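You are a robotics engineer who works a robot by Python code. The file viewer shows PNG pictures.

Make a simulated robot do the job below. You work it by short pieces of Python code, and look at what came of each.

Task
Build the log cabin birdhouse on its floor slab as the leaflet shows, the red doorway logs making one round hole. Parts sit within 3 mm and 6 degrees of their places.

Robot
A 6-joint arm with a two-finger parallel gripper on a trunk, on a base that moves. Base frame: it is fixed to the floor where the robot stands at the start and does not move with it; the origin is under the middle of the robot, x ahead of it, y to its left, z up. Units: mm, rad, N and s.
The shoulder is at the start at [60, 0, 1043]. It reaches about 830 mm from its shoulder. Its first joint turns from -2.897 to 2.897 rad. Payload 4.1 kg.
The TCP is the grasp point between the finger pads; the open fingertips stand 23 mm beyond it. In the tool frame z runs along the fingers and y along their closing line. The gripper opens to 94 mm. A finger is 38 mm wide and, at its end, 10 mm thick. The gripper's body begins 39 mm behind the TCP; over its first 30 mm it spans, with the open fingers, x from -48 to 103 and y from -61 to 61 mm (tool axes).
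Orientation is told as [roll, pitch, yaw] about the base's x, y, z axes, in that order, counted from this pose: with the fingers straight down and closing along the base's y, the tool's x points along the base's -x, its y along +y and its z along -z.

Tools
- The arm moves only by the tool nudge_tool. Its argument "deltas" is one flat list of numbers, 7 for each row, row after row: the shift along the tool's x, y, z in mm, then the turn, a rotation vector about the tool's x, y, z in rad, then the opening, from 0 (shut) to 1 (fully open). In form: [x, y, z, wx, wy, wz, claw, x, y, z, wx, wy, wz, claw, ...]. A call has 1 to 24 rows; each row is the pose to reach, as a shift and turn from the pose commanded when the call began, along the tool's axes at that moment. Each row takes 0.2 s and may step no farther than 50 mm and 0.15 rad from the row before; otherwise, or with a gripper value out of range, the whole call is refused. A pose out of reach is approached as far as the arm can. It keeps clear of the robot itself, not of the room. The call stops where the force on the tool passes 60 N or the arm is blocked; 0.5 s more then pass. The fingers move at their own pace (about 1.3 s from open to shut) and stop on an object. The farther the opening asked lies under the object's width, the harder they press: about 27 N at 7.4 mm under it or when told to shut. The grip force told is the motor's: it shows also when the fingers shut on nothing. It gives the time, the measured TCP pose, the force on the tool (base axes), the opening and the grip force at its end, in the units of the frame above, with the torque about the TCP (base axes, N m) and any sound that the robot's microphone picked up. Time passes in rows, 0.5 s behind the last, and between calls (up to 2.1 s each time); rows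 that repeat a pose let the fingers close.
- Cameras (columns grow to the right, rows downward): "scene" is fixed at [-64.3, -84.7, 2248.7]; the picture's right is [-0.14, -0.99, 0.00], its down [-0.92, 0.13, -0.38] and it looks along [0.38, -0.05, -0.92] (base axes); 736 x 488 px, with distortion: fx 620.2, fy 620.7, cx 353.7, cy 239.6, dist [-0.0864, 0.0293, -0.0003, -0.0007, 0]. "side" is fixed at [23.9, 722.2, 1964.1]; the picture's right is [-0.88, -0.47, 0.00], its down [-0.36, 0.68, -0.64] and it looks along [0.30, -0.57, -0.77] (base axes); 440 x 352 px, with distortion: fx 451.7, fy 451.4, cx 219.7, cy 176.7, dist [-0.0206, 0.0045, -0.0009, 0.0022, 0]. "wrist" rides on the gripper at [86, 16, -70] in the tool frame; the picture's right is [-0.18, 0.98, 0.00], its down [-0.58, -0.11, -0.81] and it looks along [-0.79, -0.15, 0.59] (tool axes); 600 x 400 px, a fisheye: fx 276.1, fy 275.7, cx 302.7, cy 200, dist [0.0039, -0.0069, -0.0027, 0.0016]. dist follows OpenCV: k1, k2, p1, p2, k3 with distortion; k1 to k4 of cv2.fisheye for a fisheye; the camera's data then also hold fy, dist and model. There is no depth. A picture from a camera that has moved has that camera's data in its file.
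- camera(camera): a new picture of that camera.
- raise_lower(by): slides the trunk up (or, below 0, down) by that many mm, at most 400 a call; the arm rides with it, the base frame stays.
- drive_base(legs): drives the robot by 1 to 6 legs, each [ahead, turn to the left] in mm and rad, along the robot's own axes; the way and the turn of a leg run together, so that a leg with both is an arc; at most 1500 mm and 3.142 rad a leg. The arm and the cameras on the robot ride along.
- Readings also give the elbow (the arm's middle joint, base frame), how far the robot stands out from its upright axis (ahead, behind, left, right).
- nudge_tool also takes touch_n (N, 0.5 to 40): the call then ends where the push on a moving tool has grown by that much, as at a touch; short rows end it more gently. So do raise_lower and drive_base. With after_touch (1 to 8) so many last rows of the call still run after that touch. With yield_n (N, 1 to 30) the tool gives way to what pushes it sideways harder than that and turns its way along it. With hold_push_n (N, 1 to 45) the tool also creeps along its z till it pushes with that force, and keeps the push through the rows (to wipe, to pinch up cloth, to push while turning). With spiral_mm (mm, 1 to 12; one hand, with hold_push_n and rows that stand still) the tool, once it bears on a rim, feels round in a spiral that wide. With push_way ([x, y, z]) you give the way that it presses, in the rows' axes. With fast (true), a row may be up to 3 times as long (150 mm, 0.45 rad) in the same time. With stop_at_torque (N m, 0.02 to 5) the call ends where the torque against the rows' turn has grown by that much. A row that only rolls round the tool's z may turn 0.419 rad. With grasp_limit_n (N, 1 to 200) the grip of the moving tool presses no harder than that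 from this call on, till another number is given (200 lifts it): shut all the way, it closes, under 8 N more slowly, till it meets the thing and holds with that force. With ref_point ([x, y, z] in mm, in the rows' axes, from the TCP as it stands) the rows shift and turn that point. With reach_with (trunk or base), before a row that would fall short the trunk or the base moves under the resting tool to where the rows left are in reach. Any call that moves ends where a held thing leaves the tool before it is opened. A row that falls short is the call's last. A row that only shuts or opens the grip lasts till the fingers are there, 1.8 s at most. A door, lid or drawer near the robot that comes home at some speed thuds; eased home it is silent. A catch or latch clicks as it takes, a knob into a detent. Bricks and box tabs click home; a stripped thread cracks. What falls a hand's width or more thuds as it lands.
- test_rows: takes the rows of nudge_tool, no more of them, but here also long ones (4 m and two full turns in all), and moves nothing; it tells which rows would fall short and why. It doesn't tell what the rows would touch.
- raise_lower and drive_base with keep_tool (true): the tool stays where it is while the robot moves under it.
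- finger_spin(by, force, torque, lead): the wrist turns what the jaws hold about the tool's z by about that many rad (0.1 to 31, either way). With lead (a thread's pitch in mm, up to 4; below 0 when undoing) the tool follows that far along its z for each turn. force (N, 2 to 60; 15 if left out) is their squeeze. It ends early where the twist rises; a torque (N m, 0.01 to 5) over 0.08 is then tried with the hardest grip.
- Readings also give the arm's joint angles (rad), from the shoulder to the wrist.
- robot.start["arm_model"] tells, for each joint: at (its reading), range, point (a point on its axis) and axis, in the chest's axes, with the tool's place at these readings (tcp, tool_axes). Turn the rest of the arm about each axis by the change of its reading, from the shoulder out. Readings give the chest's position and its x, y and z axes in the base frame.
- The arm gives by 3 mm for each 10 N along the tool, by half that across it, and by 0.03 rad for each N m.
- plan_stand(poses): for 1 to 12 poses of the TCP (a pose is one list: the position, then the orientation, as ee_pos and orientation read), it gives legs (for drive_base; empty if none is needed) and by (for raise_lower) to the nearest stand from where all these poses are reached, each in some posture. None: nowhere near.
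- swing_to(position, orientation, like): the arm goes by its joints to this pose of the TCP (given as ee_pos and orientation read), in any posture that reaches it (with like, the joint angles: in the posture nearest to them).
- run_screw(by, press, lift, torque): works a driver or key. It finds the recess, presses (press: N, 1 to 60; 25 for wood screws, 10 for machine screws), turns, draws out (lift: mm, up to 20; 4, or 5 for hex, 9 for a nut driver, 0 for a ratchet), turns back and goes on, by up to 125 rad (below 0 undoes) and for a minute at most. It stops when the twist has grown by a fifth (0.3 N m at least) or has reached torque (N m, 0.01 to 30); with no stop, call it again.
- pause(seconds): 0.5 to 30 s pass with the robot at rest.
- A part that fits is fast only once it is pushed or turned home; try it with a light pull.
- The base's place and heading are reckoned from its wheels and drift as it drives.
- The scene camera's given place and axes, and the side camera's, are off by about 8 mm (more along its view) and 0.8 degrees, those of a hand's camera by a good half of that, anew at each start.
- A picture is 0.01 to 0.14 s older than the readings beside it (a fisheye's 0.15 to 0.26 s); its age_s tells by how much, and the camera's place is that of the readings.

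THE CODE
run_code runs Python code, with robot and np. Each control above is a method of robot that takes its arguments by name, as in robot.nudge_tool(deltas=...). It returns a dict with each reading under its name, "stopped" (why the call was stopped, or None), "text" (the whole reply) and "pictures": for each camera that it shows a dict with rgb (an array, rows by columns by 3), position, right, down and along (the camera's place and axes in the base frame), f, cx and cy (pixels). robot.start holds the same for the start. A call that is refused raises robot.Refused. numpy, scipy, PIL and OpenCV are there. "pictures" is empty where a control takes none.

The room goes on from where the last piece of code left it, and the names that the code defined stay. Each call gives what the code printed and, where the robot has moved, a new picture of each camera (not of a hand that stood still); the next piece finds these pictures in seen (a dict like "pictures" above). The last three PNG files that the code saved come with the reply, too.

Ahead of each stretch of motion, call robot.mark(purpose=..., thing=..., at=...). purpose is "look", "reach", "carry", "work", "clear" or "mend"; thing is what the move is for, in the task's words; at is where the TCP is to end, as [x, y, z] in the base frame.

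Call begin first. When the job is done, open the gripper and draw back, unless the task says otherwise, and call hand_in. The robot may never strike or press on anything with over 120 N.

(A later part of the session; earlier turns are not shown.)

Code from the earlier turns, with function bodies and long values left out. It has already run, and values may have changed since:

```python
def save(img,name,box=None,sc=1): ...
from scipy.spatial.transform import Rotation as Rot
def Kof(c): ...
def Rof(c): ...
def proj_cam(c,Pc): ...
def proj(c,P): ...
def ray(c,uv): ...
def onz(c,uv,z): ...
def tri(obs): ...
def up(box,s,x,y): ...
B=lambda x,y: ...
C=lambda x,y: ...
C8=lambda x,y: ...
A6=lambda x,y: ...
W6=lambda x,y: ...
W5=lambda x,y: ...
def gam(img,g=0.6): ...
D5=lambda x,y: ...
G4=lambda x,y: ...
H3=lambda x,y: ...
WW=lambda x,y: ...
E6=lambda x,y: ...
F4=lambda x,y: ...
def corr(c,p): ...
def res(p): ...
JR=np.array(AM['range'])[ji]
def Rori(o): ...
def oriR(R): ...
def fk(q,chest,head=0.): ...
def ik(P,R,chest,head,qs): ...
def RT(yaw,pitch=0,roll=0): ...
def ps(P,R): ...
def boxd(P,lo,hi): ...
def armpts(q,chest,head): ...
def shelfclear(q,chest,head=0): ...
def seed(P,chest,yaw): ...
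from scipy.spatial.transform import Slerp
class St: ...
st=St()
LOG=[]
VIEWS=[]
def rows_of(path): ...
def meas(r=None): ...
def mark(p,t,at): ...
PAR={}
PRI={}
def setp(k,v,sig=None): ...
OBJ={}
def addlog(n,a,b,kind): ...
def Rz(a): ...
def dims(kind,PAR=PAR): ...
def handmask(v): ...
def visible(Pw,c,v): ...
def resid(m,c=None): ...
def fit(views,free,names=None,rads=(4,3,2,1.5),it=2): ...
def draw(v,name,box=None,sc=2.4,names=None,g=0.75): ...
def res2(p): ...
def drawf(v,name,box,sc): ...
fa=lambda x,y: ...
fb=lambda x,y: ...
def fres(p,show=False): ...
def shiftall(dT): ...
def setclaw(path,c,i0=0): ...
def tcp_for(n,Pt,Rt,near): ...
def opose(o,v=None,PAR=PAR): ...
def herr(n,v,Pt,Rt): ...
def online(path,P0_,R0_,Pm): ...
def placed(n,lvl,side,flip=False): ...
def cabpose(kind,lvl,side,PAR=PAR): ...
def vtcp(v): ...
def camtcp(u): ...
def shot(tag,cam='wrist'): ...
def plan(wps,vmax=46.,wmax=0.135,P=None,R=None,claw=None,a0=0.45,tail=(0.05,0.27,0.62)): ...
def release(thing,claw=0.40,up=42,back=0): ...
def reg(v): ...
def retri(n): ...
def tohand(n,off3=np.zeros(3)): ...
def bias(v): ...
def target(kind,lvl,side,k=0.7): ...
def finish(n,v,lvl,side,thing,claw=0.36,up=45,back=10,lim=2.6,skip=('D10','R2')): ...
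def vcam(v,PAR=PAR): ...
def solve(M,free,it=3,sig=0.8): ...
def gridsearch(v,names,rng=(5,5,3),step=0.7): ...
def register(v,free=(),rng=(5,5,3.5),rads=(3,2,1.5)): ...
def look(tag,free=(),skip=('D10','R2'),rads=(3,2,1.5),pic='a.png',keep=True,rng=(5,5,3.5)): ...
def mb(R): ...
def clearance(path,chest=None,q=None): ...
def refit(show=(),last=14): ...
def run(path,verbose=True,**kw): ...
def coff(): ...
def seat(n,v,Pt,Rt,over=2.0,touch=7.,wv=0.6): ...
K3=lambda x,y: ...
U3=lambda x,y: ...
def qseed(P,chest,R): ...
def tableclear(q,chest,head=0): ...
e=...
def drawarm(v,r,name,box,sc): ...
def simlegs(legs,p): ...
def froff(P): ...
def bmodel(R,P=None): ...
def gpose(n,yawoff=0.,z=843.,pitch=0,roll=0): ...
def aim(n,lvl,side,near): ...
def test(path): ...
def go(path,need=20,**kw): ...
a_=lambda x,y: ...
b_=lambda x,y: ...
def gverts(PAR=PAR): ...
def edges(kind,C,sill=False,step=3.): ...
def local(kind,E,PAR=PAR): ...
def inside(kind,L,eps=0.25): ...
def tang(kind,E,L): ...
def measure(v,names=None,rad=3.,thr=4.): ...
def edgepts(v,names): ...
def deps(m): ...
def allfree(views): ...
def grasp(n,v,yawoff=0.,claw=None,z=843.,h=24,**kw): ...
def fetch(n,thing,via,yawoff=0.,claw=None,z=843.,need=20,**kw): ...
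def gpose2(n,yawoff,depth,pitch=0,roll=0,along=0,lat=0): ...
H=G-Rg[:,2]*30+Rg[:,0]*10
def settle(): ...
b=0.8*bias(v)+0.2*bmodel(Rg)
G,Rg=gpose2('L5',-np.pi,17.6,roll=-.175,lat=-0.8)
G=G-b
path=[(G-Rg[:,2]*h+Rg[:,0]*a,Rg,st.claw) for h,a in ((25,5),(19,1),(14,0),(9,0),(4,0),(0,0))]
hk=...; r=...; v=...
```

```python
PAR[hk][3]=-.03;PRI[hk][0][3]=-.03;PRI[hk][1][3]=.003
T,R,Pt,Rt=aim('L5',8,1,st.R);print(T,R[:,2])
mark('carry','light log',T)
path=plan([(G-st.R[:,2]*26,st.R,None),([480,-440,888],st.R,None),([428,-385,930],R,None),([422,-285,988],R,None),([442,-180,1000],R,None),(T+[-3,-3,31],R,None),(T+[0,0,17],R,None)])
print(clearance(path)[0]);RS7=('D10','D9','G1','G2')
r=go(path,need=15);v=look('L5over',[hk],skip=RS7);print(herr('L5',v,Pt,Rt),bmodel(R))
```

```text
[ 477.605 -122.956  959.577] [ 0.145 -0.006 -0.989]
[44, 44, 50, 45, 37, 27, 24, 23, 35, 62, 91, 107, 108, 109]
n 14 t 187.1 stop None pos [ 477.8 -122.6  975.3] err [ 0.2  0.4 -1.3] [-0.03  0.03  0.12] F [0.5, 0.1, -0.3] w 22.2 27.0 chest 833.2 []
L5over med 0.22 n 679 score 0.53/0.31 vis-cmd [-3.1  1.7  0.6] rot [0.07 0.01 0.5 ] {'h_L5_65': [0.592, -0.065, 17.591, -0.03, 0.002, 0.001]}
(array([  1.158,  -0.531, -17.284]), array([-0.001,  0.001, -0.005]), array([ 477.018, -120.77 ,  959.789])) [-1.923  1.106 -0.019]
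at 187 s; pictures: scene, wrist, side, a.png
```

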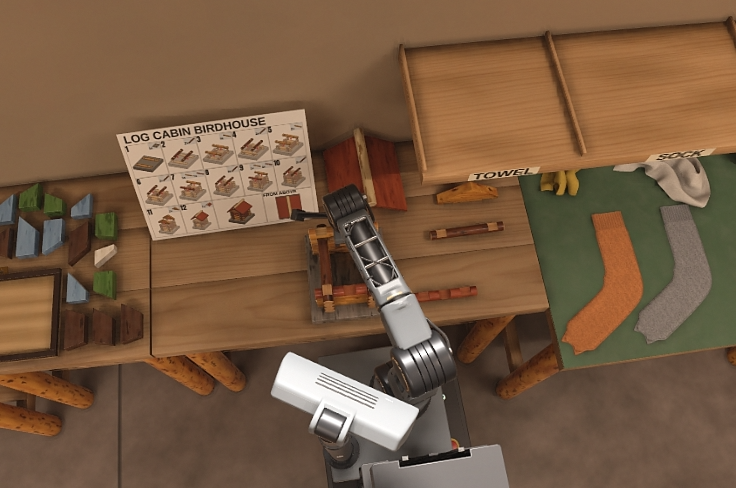

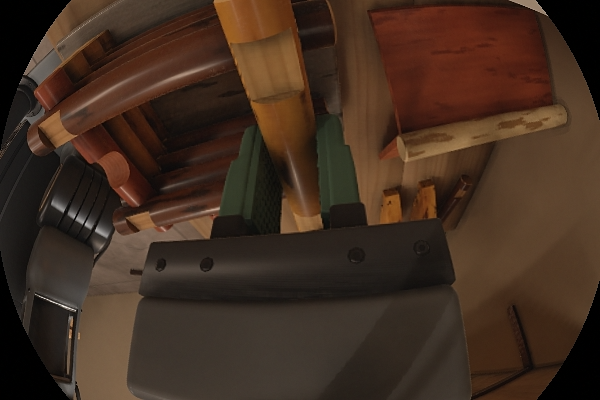

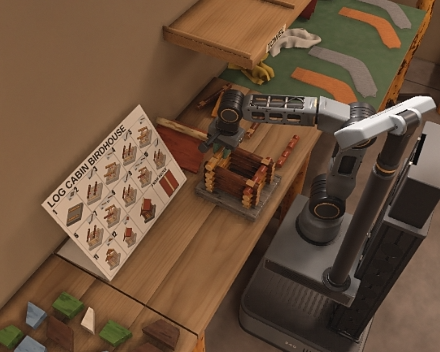

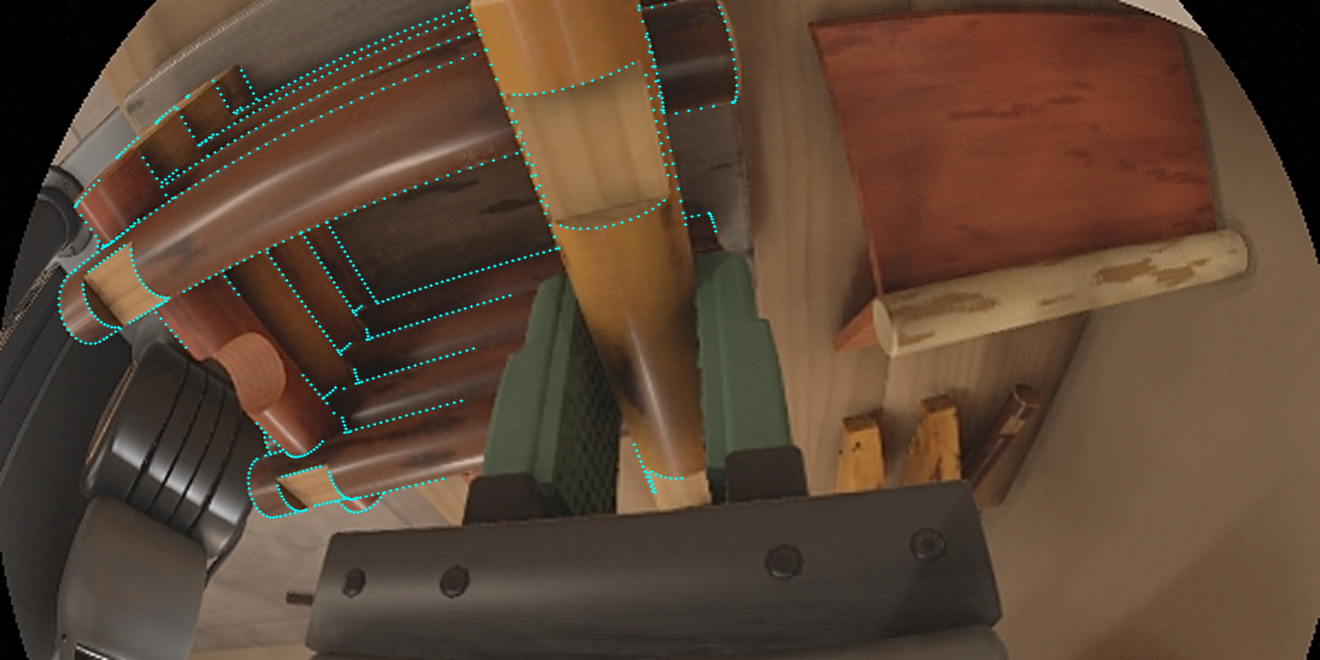

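```python
seat.__defaults__=(2.0,7.,0.55)
v=finish('L5',v,8,1,'light log',claw=0.36,skip=RS7,back=4)
refit(['fr','c_L5','c_D1','c_D8','R1'])
```

```text
n 7 t 189.1 stop stopped in row 7: the force on the tool changed by as much as was aske pos [ 478.2 -122.8  960. ] err [-0.1  0.4  2.4] [0.08 0.   0.3 ] F [-0.1, -0.5, 1.6] w 22.2 27.4 chest 833.1 []
shift [  0.6  -0.3 -17. ] rot [-0.06  0.03 -0.18] z above seat 0.4 tq [0.06, 0.06, 0.03]
L5seat med 0.27 n 602 score 0.52/0.30 vis-cmd [-3.3  2.2  0.6] rot [ 0.22 -0.01  0.6 ] {}
seat err [ 0.7 -0.8 -0.6] [-0.17  0.03 -0.18]
n 5 t 191.0 stop None pos [ 472.  -118.8 1004.2] err [ 0.1  0.1 -0.3] [-0.43  0.01  0.24] F [0.1, 0.6, 0.4] w 34.3 0.0 chest 833.2 []
L5done med 0.25 n 806 score 0.52/0.32 vis-cmd [-2.9  2.1  1.2] rot [-0.28  0.07  0.54] {'c_L5': [0.869, 0.597, 0.176, 0.001, -0.001, 0.002]}
fr [-2.663 -3.012 -0.123 -0.001  0.     0.005] [0.696 0.696 0.599 0.001 0.001 0.001]
c_L5 [0.824 0.587 0.208 0.001 0.    0.002] [0.25  0.144 0.342 0.016 0.003 0.002]
c_D1 [-0.357  0.288  0.035 -0.01   0.    -0.001] [0.125 0.135 0.211 0.008 0.001 0.001]
c_D8 [ 0.059  0.747  0.135  0.003 -0.    -0.003] [0.136 0.156 0.221 0.011 0.002 0.002]
R1 [ 336.113 -343.864    1.565] [0.671 0.658 0.002]
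at 191 s; pictures: scene, wrist, side, a.png
```

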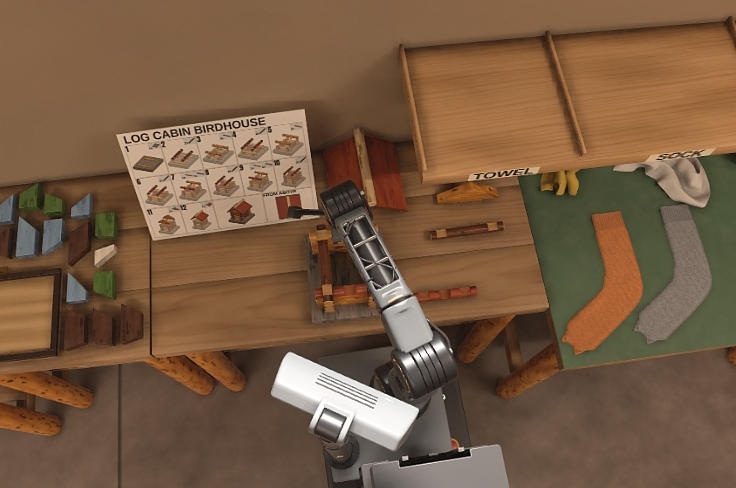

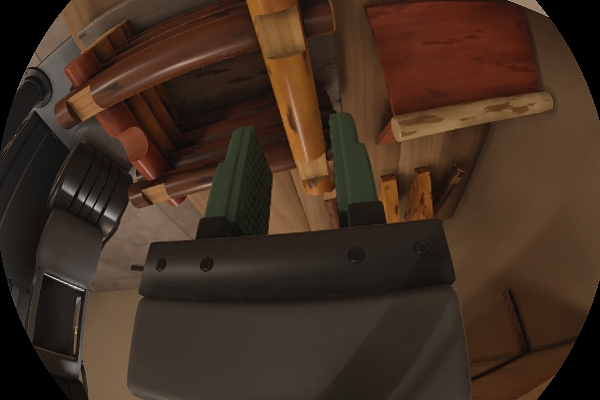

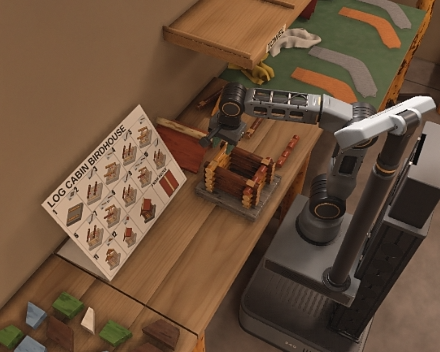

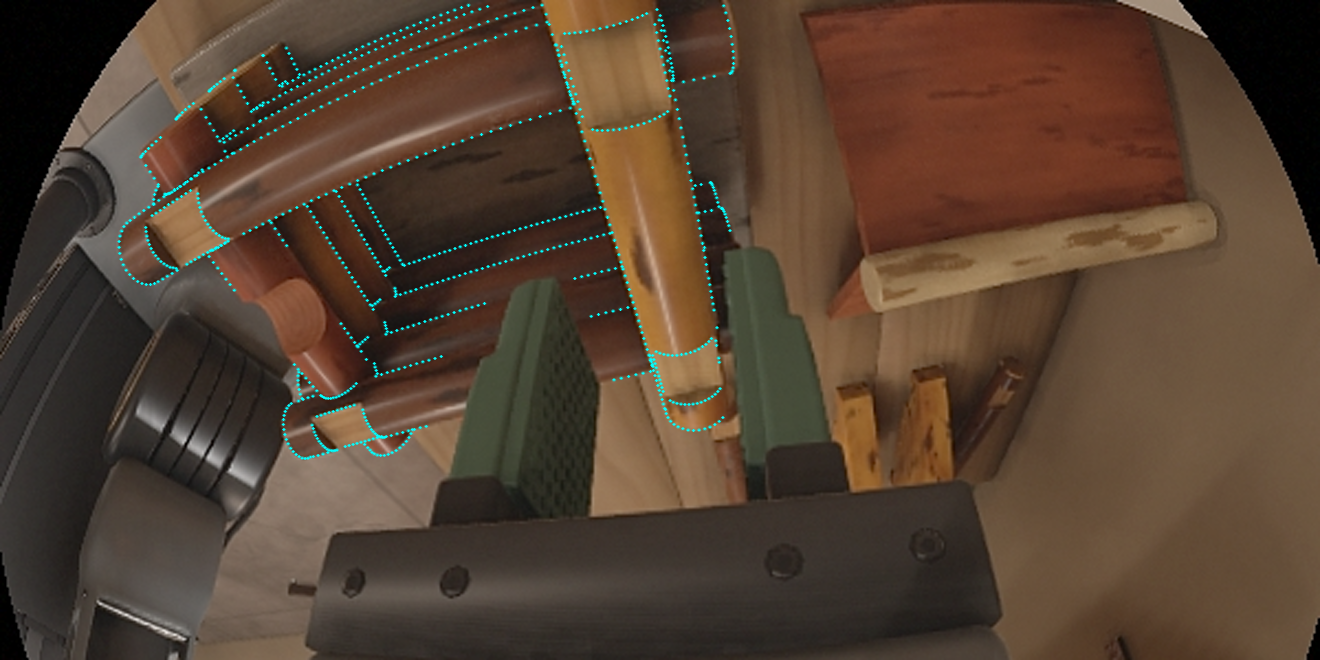

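```python
ch=st.r['chest position'];hd=0.016
def margins(P,R,q=None):
    if q is None: q,e=qseed(P,ch,R)
    q,e=ik(np.array(P,float),R,ch,hd,q)
    J=fk(q,ch,hd)[2]
    return q,dict(e=round(e,1),jl=round(float(np.minimum(q-JR[:,0],JR[:,1]-q).min()),2),elb=int(J[2][0]-39),shelf=int(shelfclear(q,ch,hd)),tab=int(tableclear(q,ch,hd)))
def fposes(x,y,dl,p2):
    yaw=-np.pi/2-dl;h=np.array([np.sin(dl),np.cos(dl),0])
    return (np.array([x,y,942.])+20*h,RT(yaw,-np.pi/4)),(np.array([x,y,894.])-17*h,RT(yaw,p2))
print(margins([336,-392,849],RT(-1.576,np.pi/4)))
out=[]
for x in (340,370,400):
  for y in (-400,-440,-480):
    for dl in (0.,.25,.5,.75):
        a,_=fposes(x,y,dl,1.);qa,ma=margins(*a,np.array([.5,-.3,2.2,-.8,1.2,1.6+dl]))
        if ma['e']>1 or ma['elb']<5 or ma['shelf']<20 or ma['jl']<.08: continue
        for p2 in (1.57,1.4,1.25,1.1):
            _,b=fposes(x,y,dl,p2);qb,mb_=margins(*b,np.array([1.,.1,2.1,.7,1.8,.6+dl]))
            qc,mc=margins(b[0]-b[1][:,2]*55,b[1],qb)
            if max(mb_['e'],mc['e'])<1 and min(mb_['jl'],mc['jl'])>.07 and mb_['tab']>25: print(x,y,dl,p2,ma,mb_,mc['jl']);break
```

```text
(array([1.03 , 0.083, 2.111, 0.388, 1.644, 0.449]), {'e': np.float64(0.0), 'jl': 0.36, 'elb': 140, 'shelf': 169, 'tab': 36})
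340 -400 0.5 1.1 {'e': np.float64(0.0), 'jl': 0.35, 'elb': 47, 'shelf': 62, 'tab': 70} {'e': np.float64(0.0), 'jl': 0.2, 'elb': 126, 'shelf': 220, 'tab': 63} 0.08
340 -400 0.75 1.25 {'e': np.float64(0.0), 'jl': 0.36, 'elb': 82, 'shelf': 50, 'tab': 70} {'e': np.float64(0.0), 'jl': 0.23, 'elb': 117, 'shelf': 247, 'tab': 54} 0.11
340 -440 0.75 1.25 {'e': np.float64(0.0), 'jl': 0.44, 'elb': 95, 'shelf': 50, 'tab': 70} {'e': np.float64(0.0), 'jl': 0.2, 'elb': 123, 'shelf': 242, 'tab': 54} 0.08
340 -480 0.75 1.1 {'e': np.float64(0.0), 'jl': 0.51, 'elb': 111, 'shelf': 50, 'tab': 70} {'e': np.float64(0.0), 'jl': 0.25, 'elb': 126, 'shelf': 239, 'tab': 63} 0.12
370 -400 0.5 1.1 {'e': np.float64(0.0), 'jl': 0.44, 'elb': 77, 'shelf': 50, 'tab': 70} {'e': np.float64(0.0), 'jl': 0.24, 'elb': 134, 'shelf': 200, 'tab': 63} 0.11
370 -400 0.75 1.4 {'e': np.float64(0.0), 'jl': 0.35, 'elb': 110, 'shelf': 40, 'tab': 70} {'e': np.float64(0.0), 'jl': 0.2, 'elb': 128, 'shelf': 235, 'tab': 43} 0.09
370 -440 0.75 1.25 {'e': np.float64(0.0), 'jl': 0.42, 'elb': 121, 'shelf': 40, 'tab': 70} {'e': np.float64(0.0), 'jl': 0.24, 'elb': 131, 'shelf': 230, 'tab': 54} 0.13
370 -480 0.75 1.25 {'e': np.float64(0.0), 'jl': 0.48, 'elb': 134, 'shelf': 39, 'tab': 70} {'e': np.float64(0.0), 'jl': 0.21, 'elb': 136, 'shelf': 229, 'tab': 54} 0.09
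400 -400 0.5 1.25 {'e': np.float64(0.0), 'jl': 0.47, 'elb': 106, 'shelf': 41, 'tab': 70} {'e': np.float64(0.0), 'jl': 0.19, 'elb': 150, 'shelf': 190, 'tab': 54} 0.08
400 -400 0.75 1.4 {'e': np.float64(0.0), 'jl': 0.34, 'elb': 138, 'shelf': 30, 'tab': 70} {'e': np.float64(0.0), 'jl': 0.24, 'elb': 137, 'shelf': 218, 'tab': 43} 0.14
400 -440 0.5 1.1 {'e': np.float64(0.0), 'jl': 0.54, 'elb': 115, 'shelf': 40, 'tab': 70} {'e': np.float64(0.0), 'jl': 0.23, 'elb': 153, 'shelf': 180, 'tab': 63} 0.1
400 -440 0.75 1.4 {'e': np.float64(0.0), 'jl': 0.4, 'elb': 147, 'shelf': 30, 'tab': 70} {'e': np.float64(0.0), 'jl': 0.2, 'elb': 143, 'shelf': 217, 'tab': 43} 0.1
400 -480 0.75 1.25 {'e': np.float64(0.0), 'jl': 0.45, 'elb': 159, 'shelf': 29, 'tab': 70} {'e': np.float64(0.0), 'jl': 0.25, 'elb': 146, 'shelf': 212, 'tab': 54} 0.13
at 191 s; pictures: none, as the robot has not moved
```

```python
def mb(R): return R@(PAR['mount'][:3]*[1,1,0])
st.R=Rot.from_rotvec(np.radians([-.1,0,.2])).as_matrix()@st.R
P,R=opose(OBJ['R1']);Rg=RT(PAR['R1'][2]-np.pi-PAR['fr'][5],np.pi/4)
G1v=P-R[:,0]*44+[0,0,20.9];G=G1v-bmodel(Rg,G1v);print(G,Rg[:,2],Rg[:,0])
H=G+[0,-10,36]
mark('reach','red doorway log',G)
path=plan([([420,-230,1000],RT(-1.58,.2),0.38),([365,-345,945],RT(-1.58,.55),None),(H+[2,0,14],Rg,None),(H,Rg,None)])
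print(clearance(path)[0]);r=go(path);settle()
v=look('R1hover',['R1'],skip=('D10',),pic=None)
draw(v,'a.png');print(bmodel(Rg))
```

```text
[ 336.217 -387.009  846.323] [ 0.008  0.707 -0.707] [0.008 0.707 0.707]
[94, 51, 12, 11, 30, 54, 84, 119, 144, 153, 154]
Traceback (most recent call last):
  File "code73", line 9, in <module>
    print(clearance(path)[0]);r=go(path);settle()
                                ~~^^^^^^
  File "code55", line 4, in go
    assert min(cl[0])>need and cl[1]<1,cl[:2]
           ^^^^^^^^^^^^^^^^^^^^^^^^^^^
AssertionError: ([94, 51, 12, 11, 30, 54, 84, 119, 144, 153, 154], np.float64(0.0))
at 191 s; pictures: none, as the robot has not moved
```

```python
path=plan([([402,-185,998],RT(-1.58,.12),0.38),([378,-275,978],RT(-1.58,.38),None),([348,-365,925],RT(-1.58,.68),None),(H+[1,0,10],Rg,None),(H,Rg,None)])
print(clearance(path)[0]);r=go(path);settle()
v=look('R1hover',['R1'],skip=('D10',),pic=None)
draw(v,'a.png');print(bmodel(Rg))
```

```text
[104, 79, 48, 33, 44, 63, 89, 121, 143, 153, 154]
n 11 t 193.7 stop None pos [ 335.6 -395.9  883.7] err [-0.6  1.1  1.4] [ 0.09 -0.   -0.26] F [-0.2, 0.3, -0.6] w 35.3 0.1 chest 833.2 []
R1hover med 0.24 n 423 score 0.56/0.31 vis-cmd [-2.1 -2.2  2.4] rot [0.17 0.14 0.01] {'R1': [335.838, -343.653, 1.566]}
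[-0.517 -0.478  2.878]
at 194 s; pictures: scene, wrist, side, a.png
```

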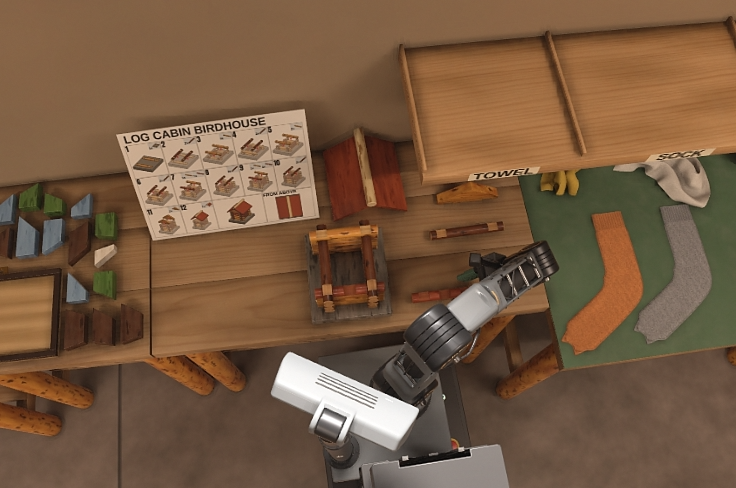

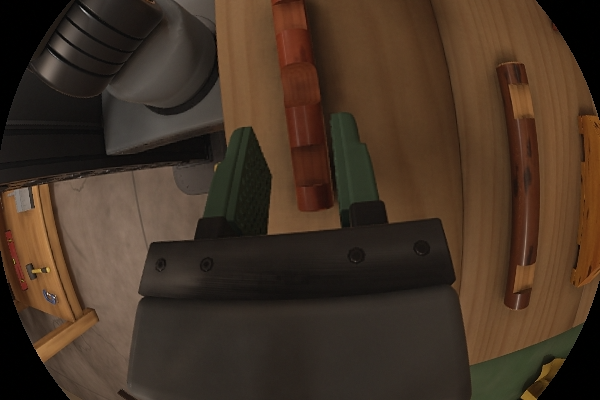

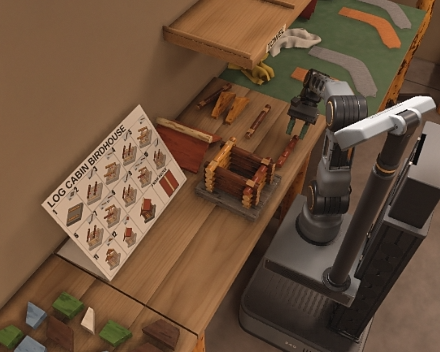

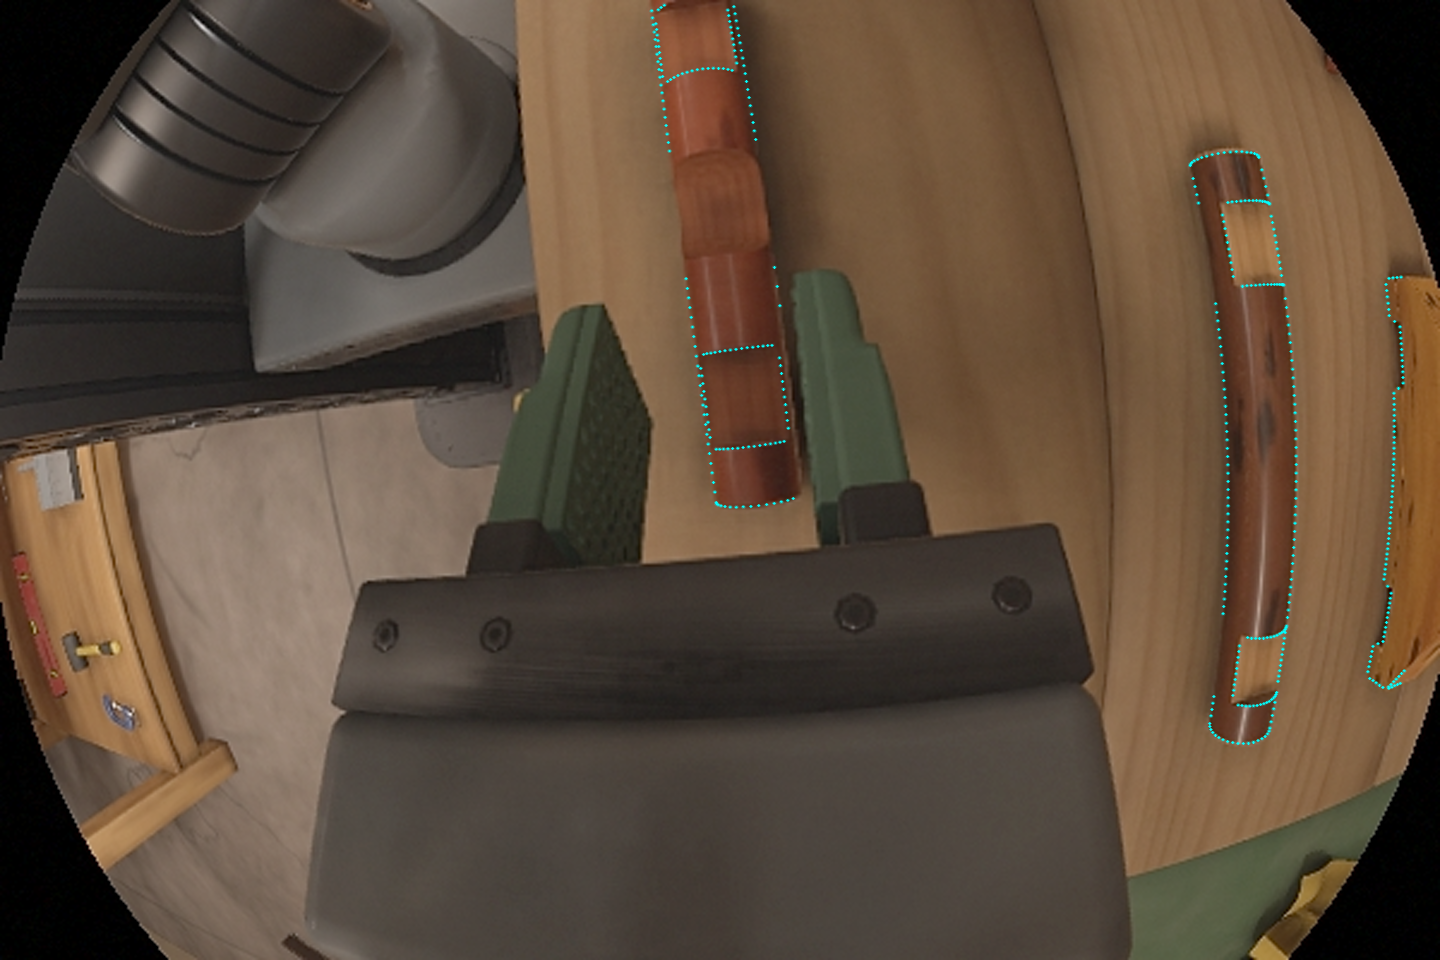

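```python
b=0.85*bias(v)+0.15*bmodel(Rg)
P,R=opose(OBJ['R1']);G1v=P-R[:,0]*43+[0,0,21.1];G=G1v-b
path=[(G+[0,y,h],Rg,st.claw) for y,h in ((-7,29),(-4,22),(-1,15),(0,9),(0,4),(0,0))]
r=go(path,touch_n=4)
if r['stopped']: G=st.P+[0,0,1]
r=run([(G,Rg,0.)]);hk=tohand('R1',b);PRI[hk][1][3:]=[.01,.01,.01]
v=look('R1grip',[hk],skip=('D10',));print(OBJ['R1']['R'])
```

```text
n 6 t 196.6 stop stopped in row 6: the force on the tool changed by as much as was aske pos [ 337.9 -384.3  849.6] err [0.4 0.4 3. ] [ 0.09 -0.   -0.26] F [-0.1, -0.1, 0.8] w 35.3 0.1 chest 833.1 []
n 1 t 197.3 stop None pos [ 338.  -384.4  849.6] err [ 0.5  0.3 -1. ] [ 0.09 -0.   -0.26] F [-0.2, 0.1, 0.6] w 22.7 27.2 chest 833.2 []
R1grip med 0.23 n 243 score 0.57/0.31 vis-cmd [-2.1 -1.8  0. ] rot [0.17 0.16 0.05] {'h_R1_70': [14.001, -0.172, 47.009, 0.004, 0.005, -0.006]}
[[-0.707  0.     0.707]
 [ 0.     1.     0.   ]
 [-0.707  0.    -0.707]]
at 197 s; pictures: scene, wrist, side, a.png
```

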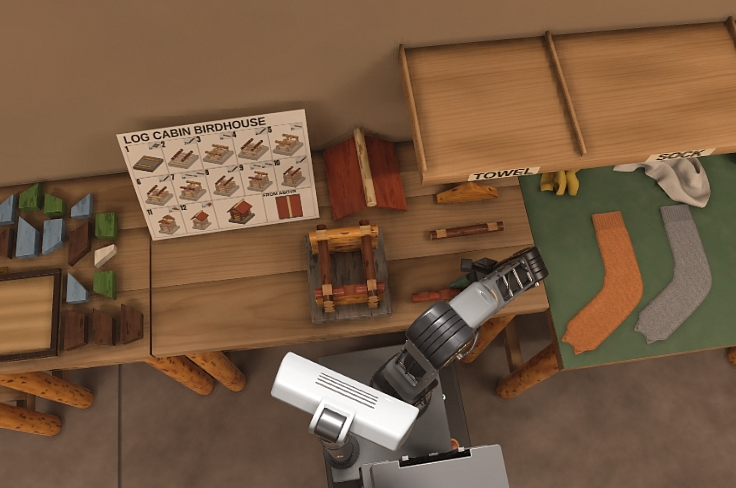

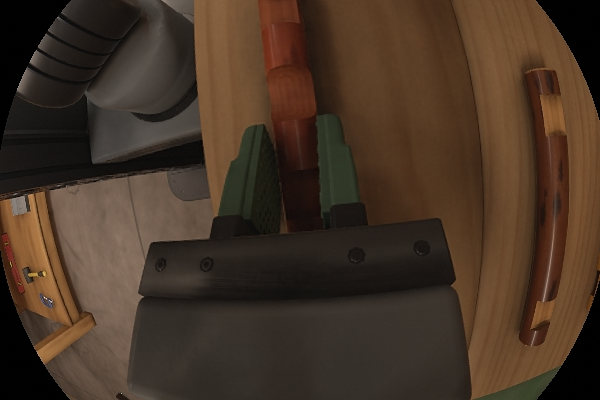

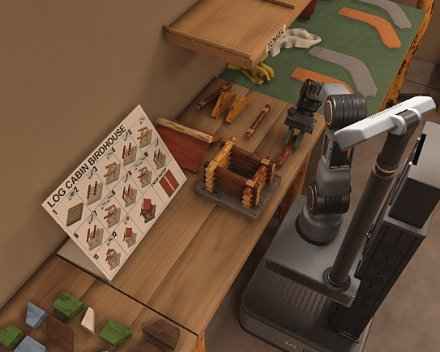

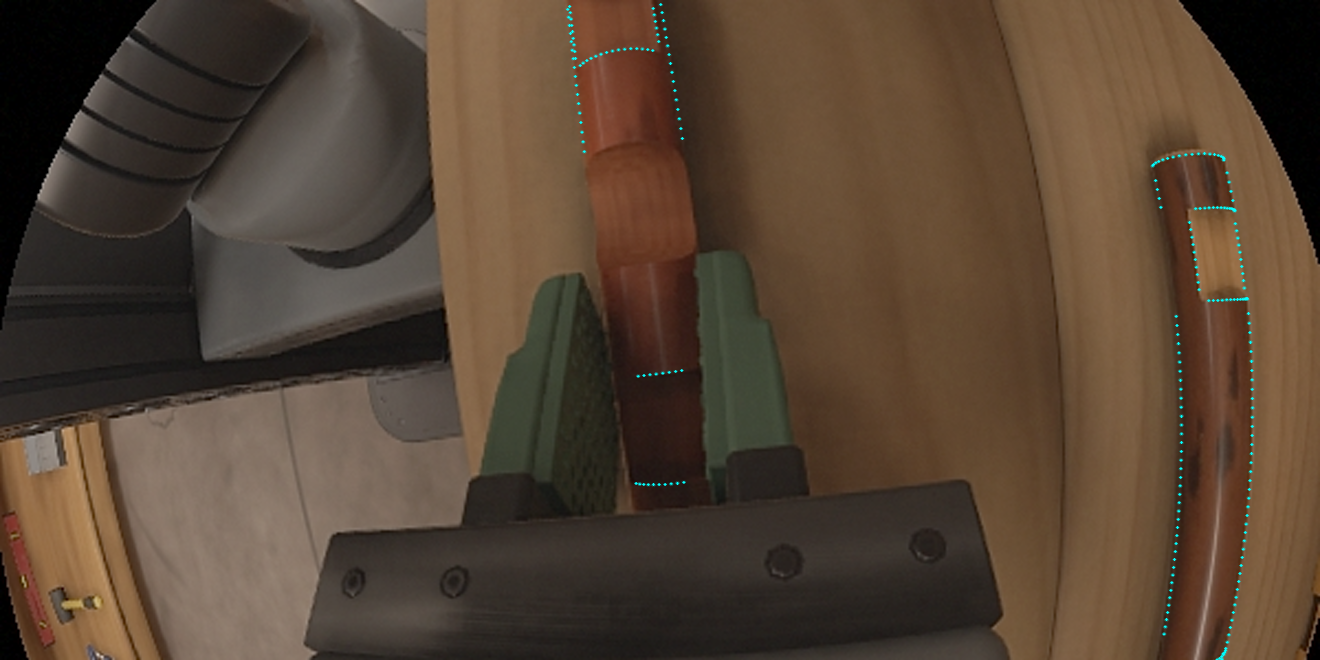

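```python
dl=0.75;hh=np.array([np.sin(dl),np.cos(dl),0]);SP=np.array([372,-405,PAR['zt'][0]+PAR['shape'][6]])
Rst=np.c_[[0,0,1.],np.cross(hh,[0,0,1.]),hh]
def tcp_exact(n,Pt,Rt):
    o=OBJ[n];p=PAR[o['par']];R=Rt@(Rot.from_rotvec(p[3:6]).as_matrix()@o['R']).T;return Pt-R@p[:3],R
Tv,R=tcp_exact('R1',SP,Rst);R=Rot.from_rotvec(-PAR['fr'][3:]).as_matrix()@R;T=Tv-bmodel(R,Tv);print(T,R[:,2],R[:,0])
sl=Slerp([0,1],Rot.from_matrix([st.R,R]));Rm=lambda t: sl(t).as_matrix()
path=plan([(st.P+[0,0,22],Rm(0.02),None),([346,-392,925],Rm(.28),None),([364,-394,962],Rm(.62),None),(T+[0,0,20],Rm(.95),None),(T+[0,0,11],R,None)])
p=PAR[hk][:3];ax=OBJ['R1']['R'][:,0]
print([int((P_+R_@(p-77*ax))[2]-817-12*np.hypot(*(R_@ax)[:2])) for P_,R_,_ in path],clearance(path)[0])
mark('carry','red doorway log',T)
r=go(path);settle()
v=look('R1upright',[hk],skip=('D10',),pic=None);draw(v,'a.png')
e=opose(OBJ['R1'],v);print(e[0],e[1][:,0],e[1][:,2])
s4=shot('upright','scene');d4=shot('upright','side')
```

```text
[ 386.606 -386.013  939.337] [-0.484 -0.52  -0.704] [ 0.487  0.509 -0.71 ]
[15, 24, 26, 26, 26, 27, 29, 29, 26, 22, 19, 19, 19, 17, 13, 13] [158, 136, 114, 96, 80, 64, 49, 36, 24, 13, 5, 7, 17, 25, 32, 33]
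Traceback (most recent call last):
  File "code76", line 12, in <module>
    r=go(path);settle()
  File "code55", line 4, in go
    assert min(cl[0])>need and cl[1]<1,cl[:2]
           ^^^^^^^^^^^^^^^^^^^^^^^^^^^
AssertionError: ([158, 136, 114, 96, 80, 64, 49, 36, 24, 13, 5, 7, 17, 25, 32, 33], np.float64(0.0))
at 197 s; pictures: none, as the robot has not moved
```

```python
def standpath(x,y,dl,xm,ym):
    global hh,SP,Rst
    hh=np.array([np.sin(dl),np.cos(dl),0]);SP=np.array([x,y,PAR['zt'][0]+PAR['shape'][6]])
    Rst=np.c_[[0,0,1.],np.cross(hh,[0,0,1.]),hh]
    Tv,R=tcp_exact('R1',SP,Rst);R=Rot.from_rotvec(-PAR['fr'][3:]).as_matrix()@R;T=Tv-bmodel(R,Tv)
    sl=Slerp([0,1],Rot.from_matrix([st.R,R]));Rm=lambda t: sl(t).as_matrix()
    path=plan([(st.P+[0,0,20],Rm(0.02),None),([xm,(ym-385)/2,915],Rm(.28),None),([xm+3,ym,951],Rm(.62),None),(T+[-2,0,14],Rm(.95),None),(T+[0,0,10],R,None)])
    return path,T,R
for a in ((355,-410,.75,335,-400),(350,-410,.75,328,-400),(345,-400,.8,325,-395)):
    path,T,R=standpath(*a)
    print(a,min(int((P_+R_@(p-77*ax))[2]-817-12*np.hypot(*(R_@ax)[:2])) for P_,R_,_ in path),min(clearance(path)[0]),test(path))
    for p2 in (1.35,1.25):
        _,b_2=fposes(a[0],a[1],a[2],p2);qb,m_b=margins(*b_2,np.array([1.,.1,2.1,.7,1.8,1.3]));print('  ',p2,m_b,margins(b_2[0]-b_2[1][:,2]*55+[0,0,15],b_2[1],qb)[1])
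```

```text
(355, -410, 0.75, 335, -400) 11 25 every row is in reach
   1.35 {'e': np.float64(0.0), 'jl': 0.19, 'elb': 124, 'shelf': 240, 'tab': 47} {'e': np.float64(0.0), 'jl': 0.06, 'elb': 117, 'shelf': 248, 'tab': 70}
   1.25 {'e': np.float64(0.0), 'jl': 0.25, 'elb': 122, 'shelf': 239, 'tab': 54} {'e': np.float64(0.0), 'jl': 0.1, 'elb': 116, 'shelf': 247, 'tab': 70}
(350, -410, 0.75, 328, -400) 11 28 every row is in reach
   1.35 {'e': np.float64(0.0), 'jl': 0.18, 'elb': 123, 'shelf': 242, 'tab': 47} {'e': np.float64(0.0), 'jl': 0.05, 'elb': 116, 'shelf': 249, 'tab': 70}
   1.25 {'e': np.float64(0.0), 'jl': 0.24, 'elb': 121, 'shelf': 242, 'tab': 54} {'e': np.float64(0.0), 'jl': 0.09, 'elb': 115, 'shelf': 249, 'tab': 70}
(345, -400, 0.8, 325, -395) 11 28 every row is in reach
   1.35 {'e': np.float64(0.0), 'jl': 0.21, 'elb': 118, 'shelf': 246, 'tab': 47} {'e': np.float64(0.0), 'jl': 0.07, 'elb': 112, 'shelf': 253, 'tab': 70}
   1.25 {'e': np.float64(0.0), 'jl': 0.26, 'elb': 116, 'shelf': 249, 'tab': 54} {'e': np.float64(0.0), 'jl': 0.11, 'elb': 112, 'shelf': 253, 'tab': 70}
at 197 s; pictures: scene, wrist, side
```

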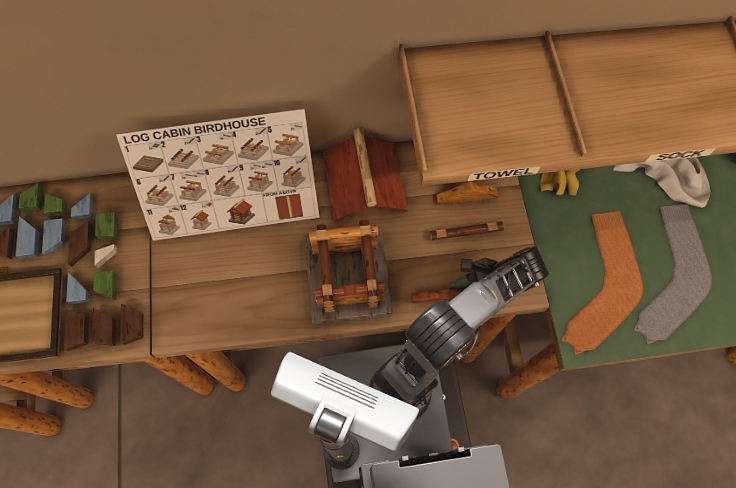

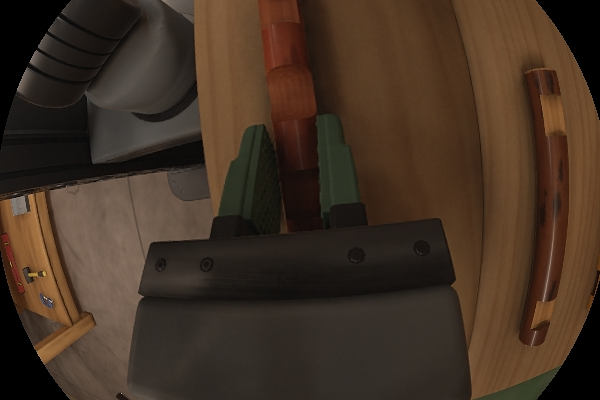

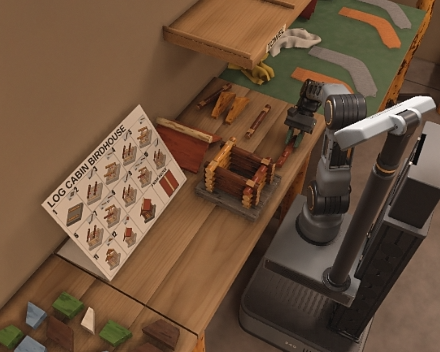

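```python
dl=.78
path,T,R=standpath(364,-408,dl,328,-400);print(clearance(path)[0])
mark('carry','red doorway log',T)
r=go(path);settle()
v=look('R1upright',[hk],skip=('D10',),pic=None);draw(v,'a.png')
e=opose(OBJ['R1'],v);print(e[0],e[1][:,0],e[1][:,2])
```

```text
[158, 140, 125, 114, 101, 89, 77, 66, 57, 44, 29, 20, 24, 30, 34, 35]
Traceback (most recent call last):
  File "code78", line 5, in <module>
    r=go(path);settle()
  File "code55", line 4, in go
    assert min(cl[0])>need and cl[1]<1,cl[:2]
           ^^^^^^^^^^^^^^^^^^^^^^^^^^^
AssertionError: ([158, 140, 125, 114, 101, 89, 77, 66, 57, 44, 29, 20, 24, 30, 34, 35], np.float64(0.0))
at 197 s; pictures: none, as the robot has not moved
```

```python
r=go(path,need=17);settle()
v=look('R1upright',[hk],skip=('D10',),pic=None);draw(v,'a.png')
e=opose(OBJ['R1'],v);print(e[0],e[1][:,0],e[1][:,2])
```

```text
n 16 t 200.9 stop None pos [ 378.  -389.8  948.4] err [-1.1 -0.4 -0.9] [-0.19 -0.21 -0.31] F [0.4, 0.1, -0.8] w 22.7 27.0 chest 833.2 []
Traceback (most recent call last):
  File "code32", line 74, in look
    sd,med,n,M,s1,s0=register(v,free,rng,rads[-3:])
                     ~~~~~~~~^^^^^^^^^^^^^^^^^^^^^^
  File "code32", line 65, in register
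    d,s1,s0=gridsearch(v,fixed,rng)
            ~~~~~~~~~~^^^^^^^^^^^^^
  File "code32", line 55, in gridsearch
    c=vcam(v);Pw,Tt=edgepts(v,names);uv=proj(c,Pw);t2=proj(c,Pw+.3*Tt)-uv;t2/=np.linalg.norm(t2,axis=1)[:,None]+1e-9;nr=np.c_[-t2[:,1],t2[:,0]]
                    ~~~~~~~^^^^^^^^^
  File "code59", line 70, in edgepts
    return np.concatenate(A),np.concatenate(Tt)
           ~~~~~~~~~~~~~~^^^
ValueError: need at least one array to concatenate
at 201 s; pictures: scene, wrist, side
```

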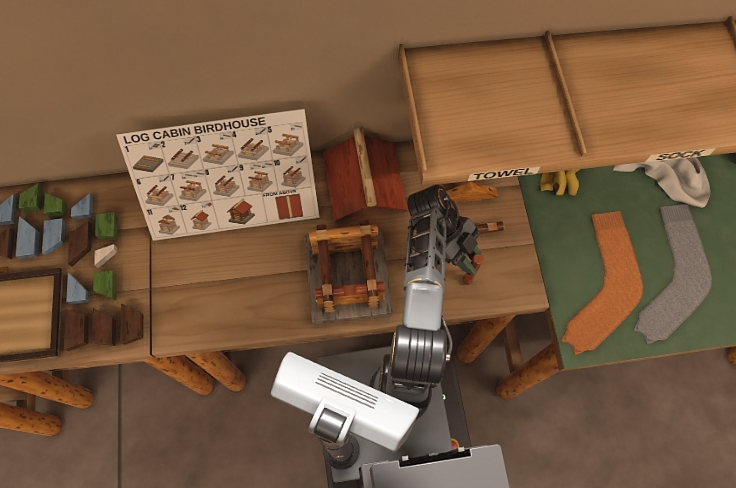

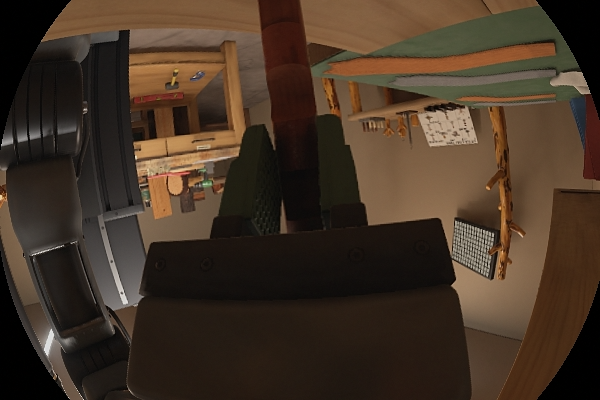

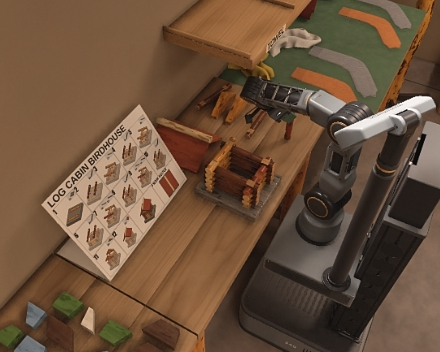

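```python
v=VIEWS[-1];old=PAR[hk].copy()
draw(v,'a.png',(200,0,400,250),4.5,names=['R1'],g=.45)
PRI[hk]=(old.copy(),np.array([1,.4,1,.02,.03,.02]))
print(fit([v],[hk],names=['R1'],rads=(3,2,1.5))[:3],old,PAR[hk])
e=opose(OBJ['R1'],v);print(e[0],e[1][:,0],e[1][:,2],hh)
```

```text
({'h_R1_70': array([0.287, 0.256, 0.339, 0.015, 0.017, 0.014])}, np.float64(0.17261045190043028), 51) [14.001 -0.172 47.009  0.004  0.005 -0.006] [14.371 -0.197 46.428  0.004 -0.002 -0.01 ]
[ 361.384 -406.154  904.651] [0.001 0.002 1.   ] [ 0.706  0.708 -0.002] [0.703 0.711 0.   ]
at 201 s; pictures: a.png
```

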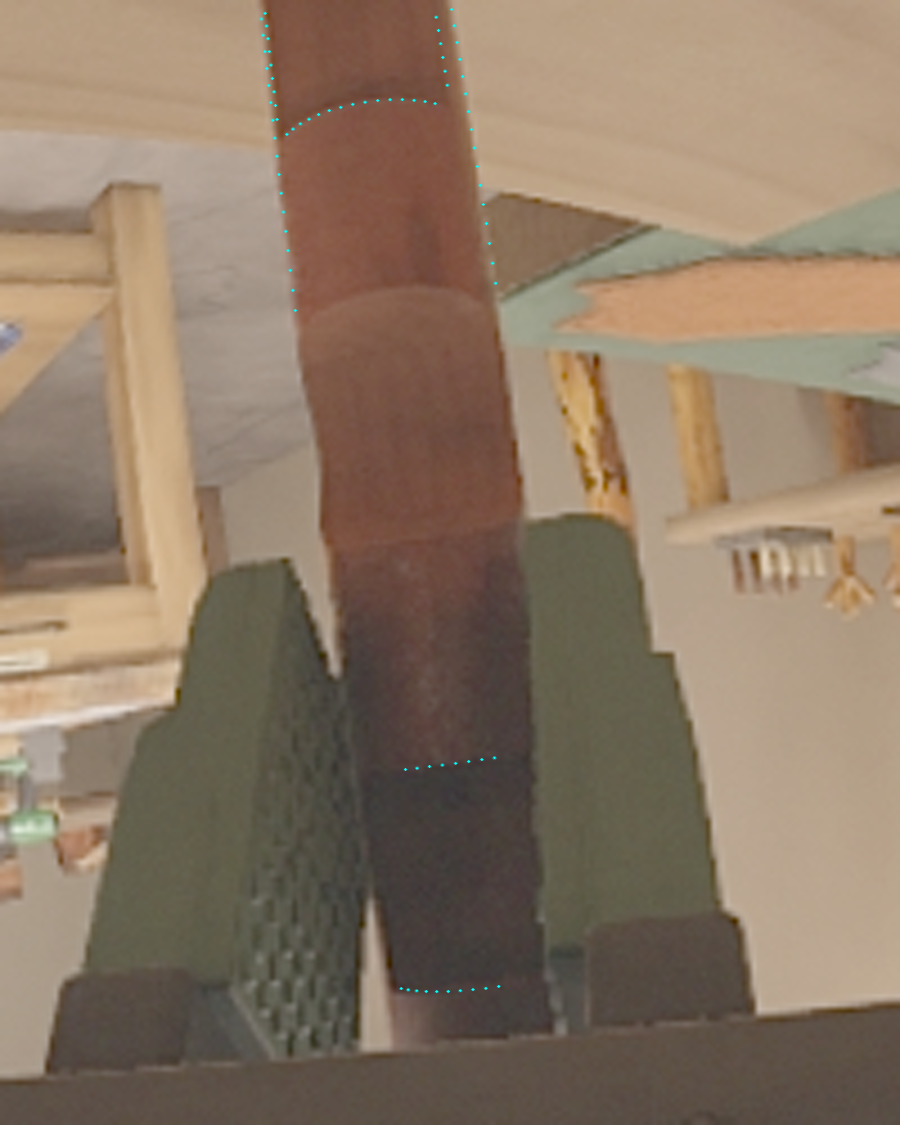

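```python
P_=st.P.copy()
r=go([(P_-[0,0,h],st.R,0.) for h in (3.5,6.5,8.5,10,11.2,12.4,13.6,15)],need=15,touch_n=2.5)
print(r['ft_torque'],P_[2]-r['ee_pos'][2])
v=reg(shot('R1stand'));v['skip']=()
e=opose(OBJ['R1'],v);print(e[0],e[1][:,0])
print(fit([v],[hk],names=['R1'],rads=(3,2,1.5))[:3],PAR[hk])
e=opose(OBJ['R1'],v);print(e[0],e[1][:,0])
```

```text
n 8 t 202.7 stop stopped in row 4: the force on the tool changed by as much as was aske pos [ 377.9 -388.6  942.2] err [-1.2  0.8  7.9] [-0.05 -0.23 -0.39] F [-0.6, 0.0, 1.2] w 22.7 27.3 chest 833.1 []
[0.0, 0.02, -0.02] 7.132209711468363
[ 362.483 -406.883  897.157] [0.001 0.003 1.   ]
({'h_R1_70': array([0.273, 0.246, 0.335, 0.015, 0.016, 0.014])}, np.float64(0.16816863530304071), 53) [14.339 -0.155 46.417  0.005  0.002 -0.01 ]
[ 362.502 -406.923  897.188] [-0.001  0.     1.   ]
at 203 s; pictures: scene, wrist, side
```

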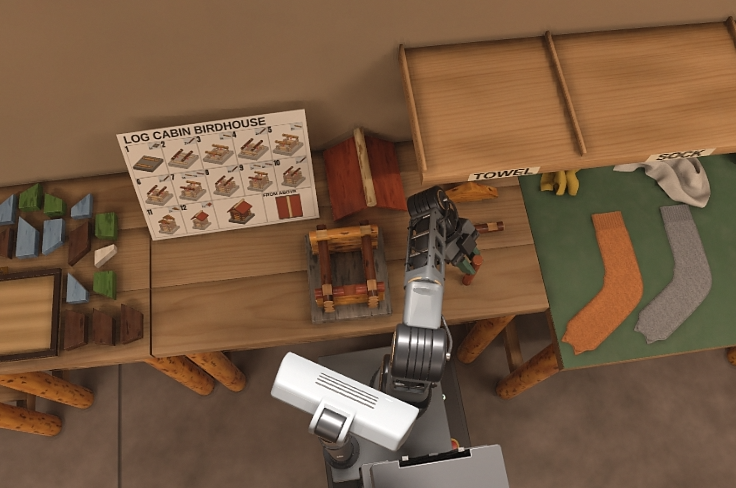

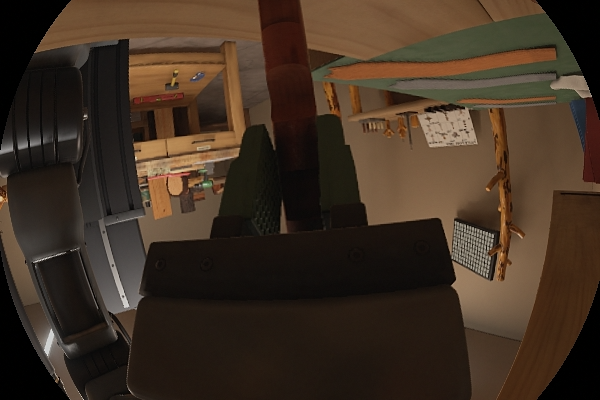

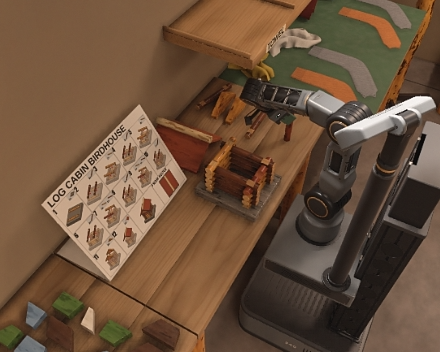

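```python
r=robot.pause(seconds=0.8);st.r=r;print(r['text'])
print([ (x['contact_force']) for x in LOG[-3:]])
```

```text
time_s: 203.5
ee_pos: [377.9, -388.6, 942.2]
orientation: [0.015, -0.787, -2.375]
contact_force: [0.6, 0.4, -0.1]
mean force: [0.06, 0.07, 0.48]
ft_torque: [0.02, 0.04, -0.01]
grip_width: 22.7
grip_force: 27.1
joint angles: [0.271, -0.11, 0.0, 2.028, -0.665, 1.662, 2.199]
elbow: [147.0, -213.5, 1146.2]
trunk travel left (down, up): [-263.0, 327.0]
robot x, y, heading: [89.9, -215.3, 0.013]
stands out: [430.0, 256.0, 268.0, 268.0]
chest position: [86.7, -215.4, 833.2]
chest axes: [[0.9999, 0.0109, 0.0], [-0.0109, 0.9999, 0.0], [0.0, 0.0, 1.0]]
[[-0.2, 0.1, 0.6], [0.4, 0.1, -0.8], [-0.6, 0.0, 1.2]]
at 204 s; pictures: scene, wrist, side
```

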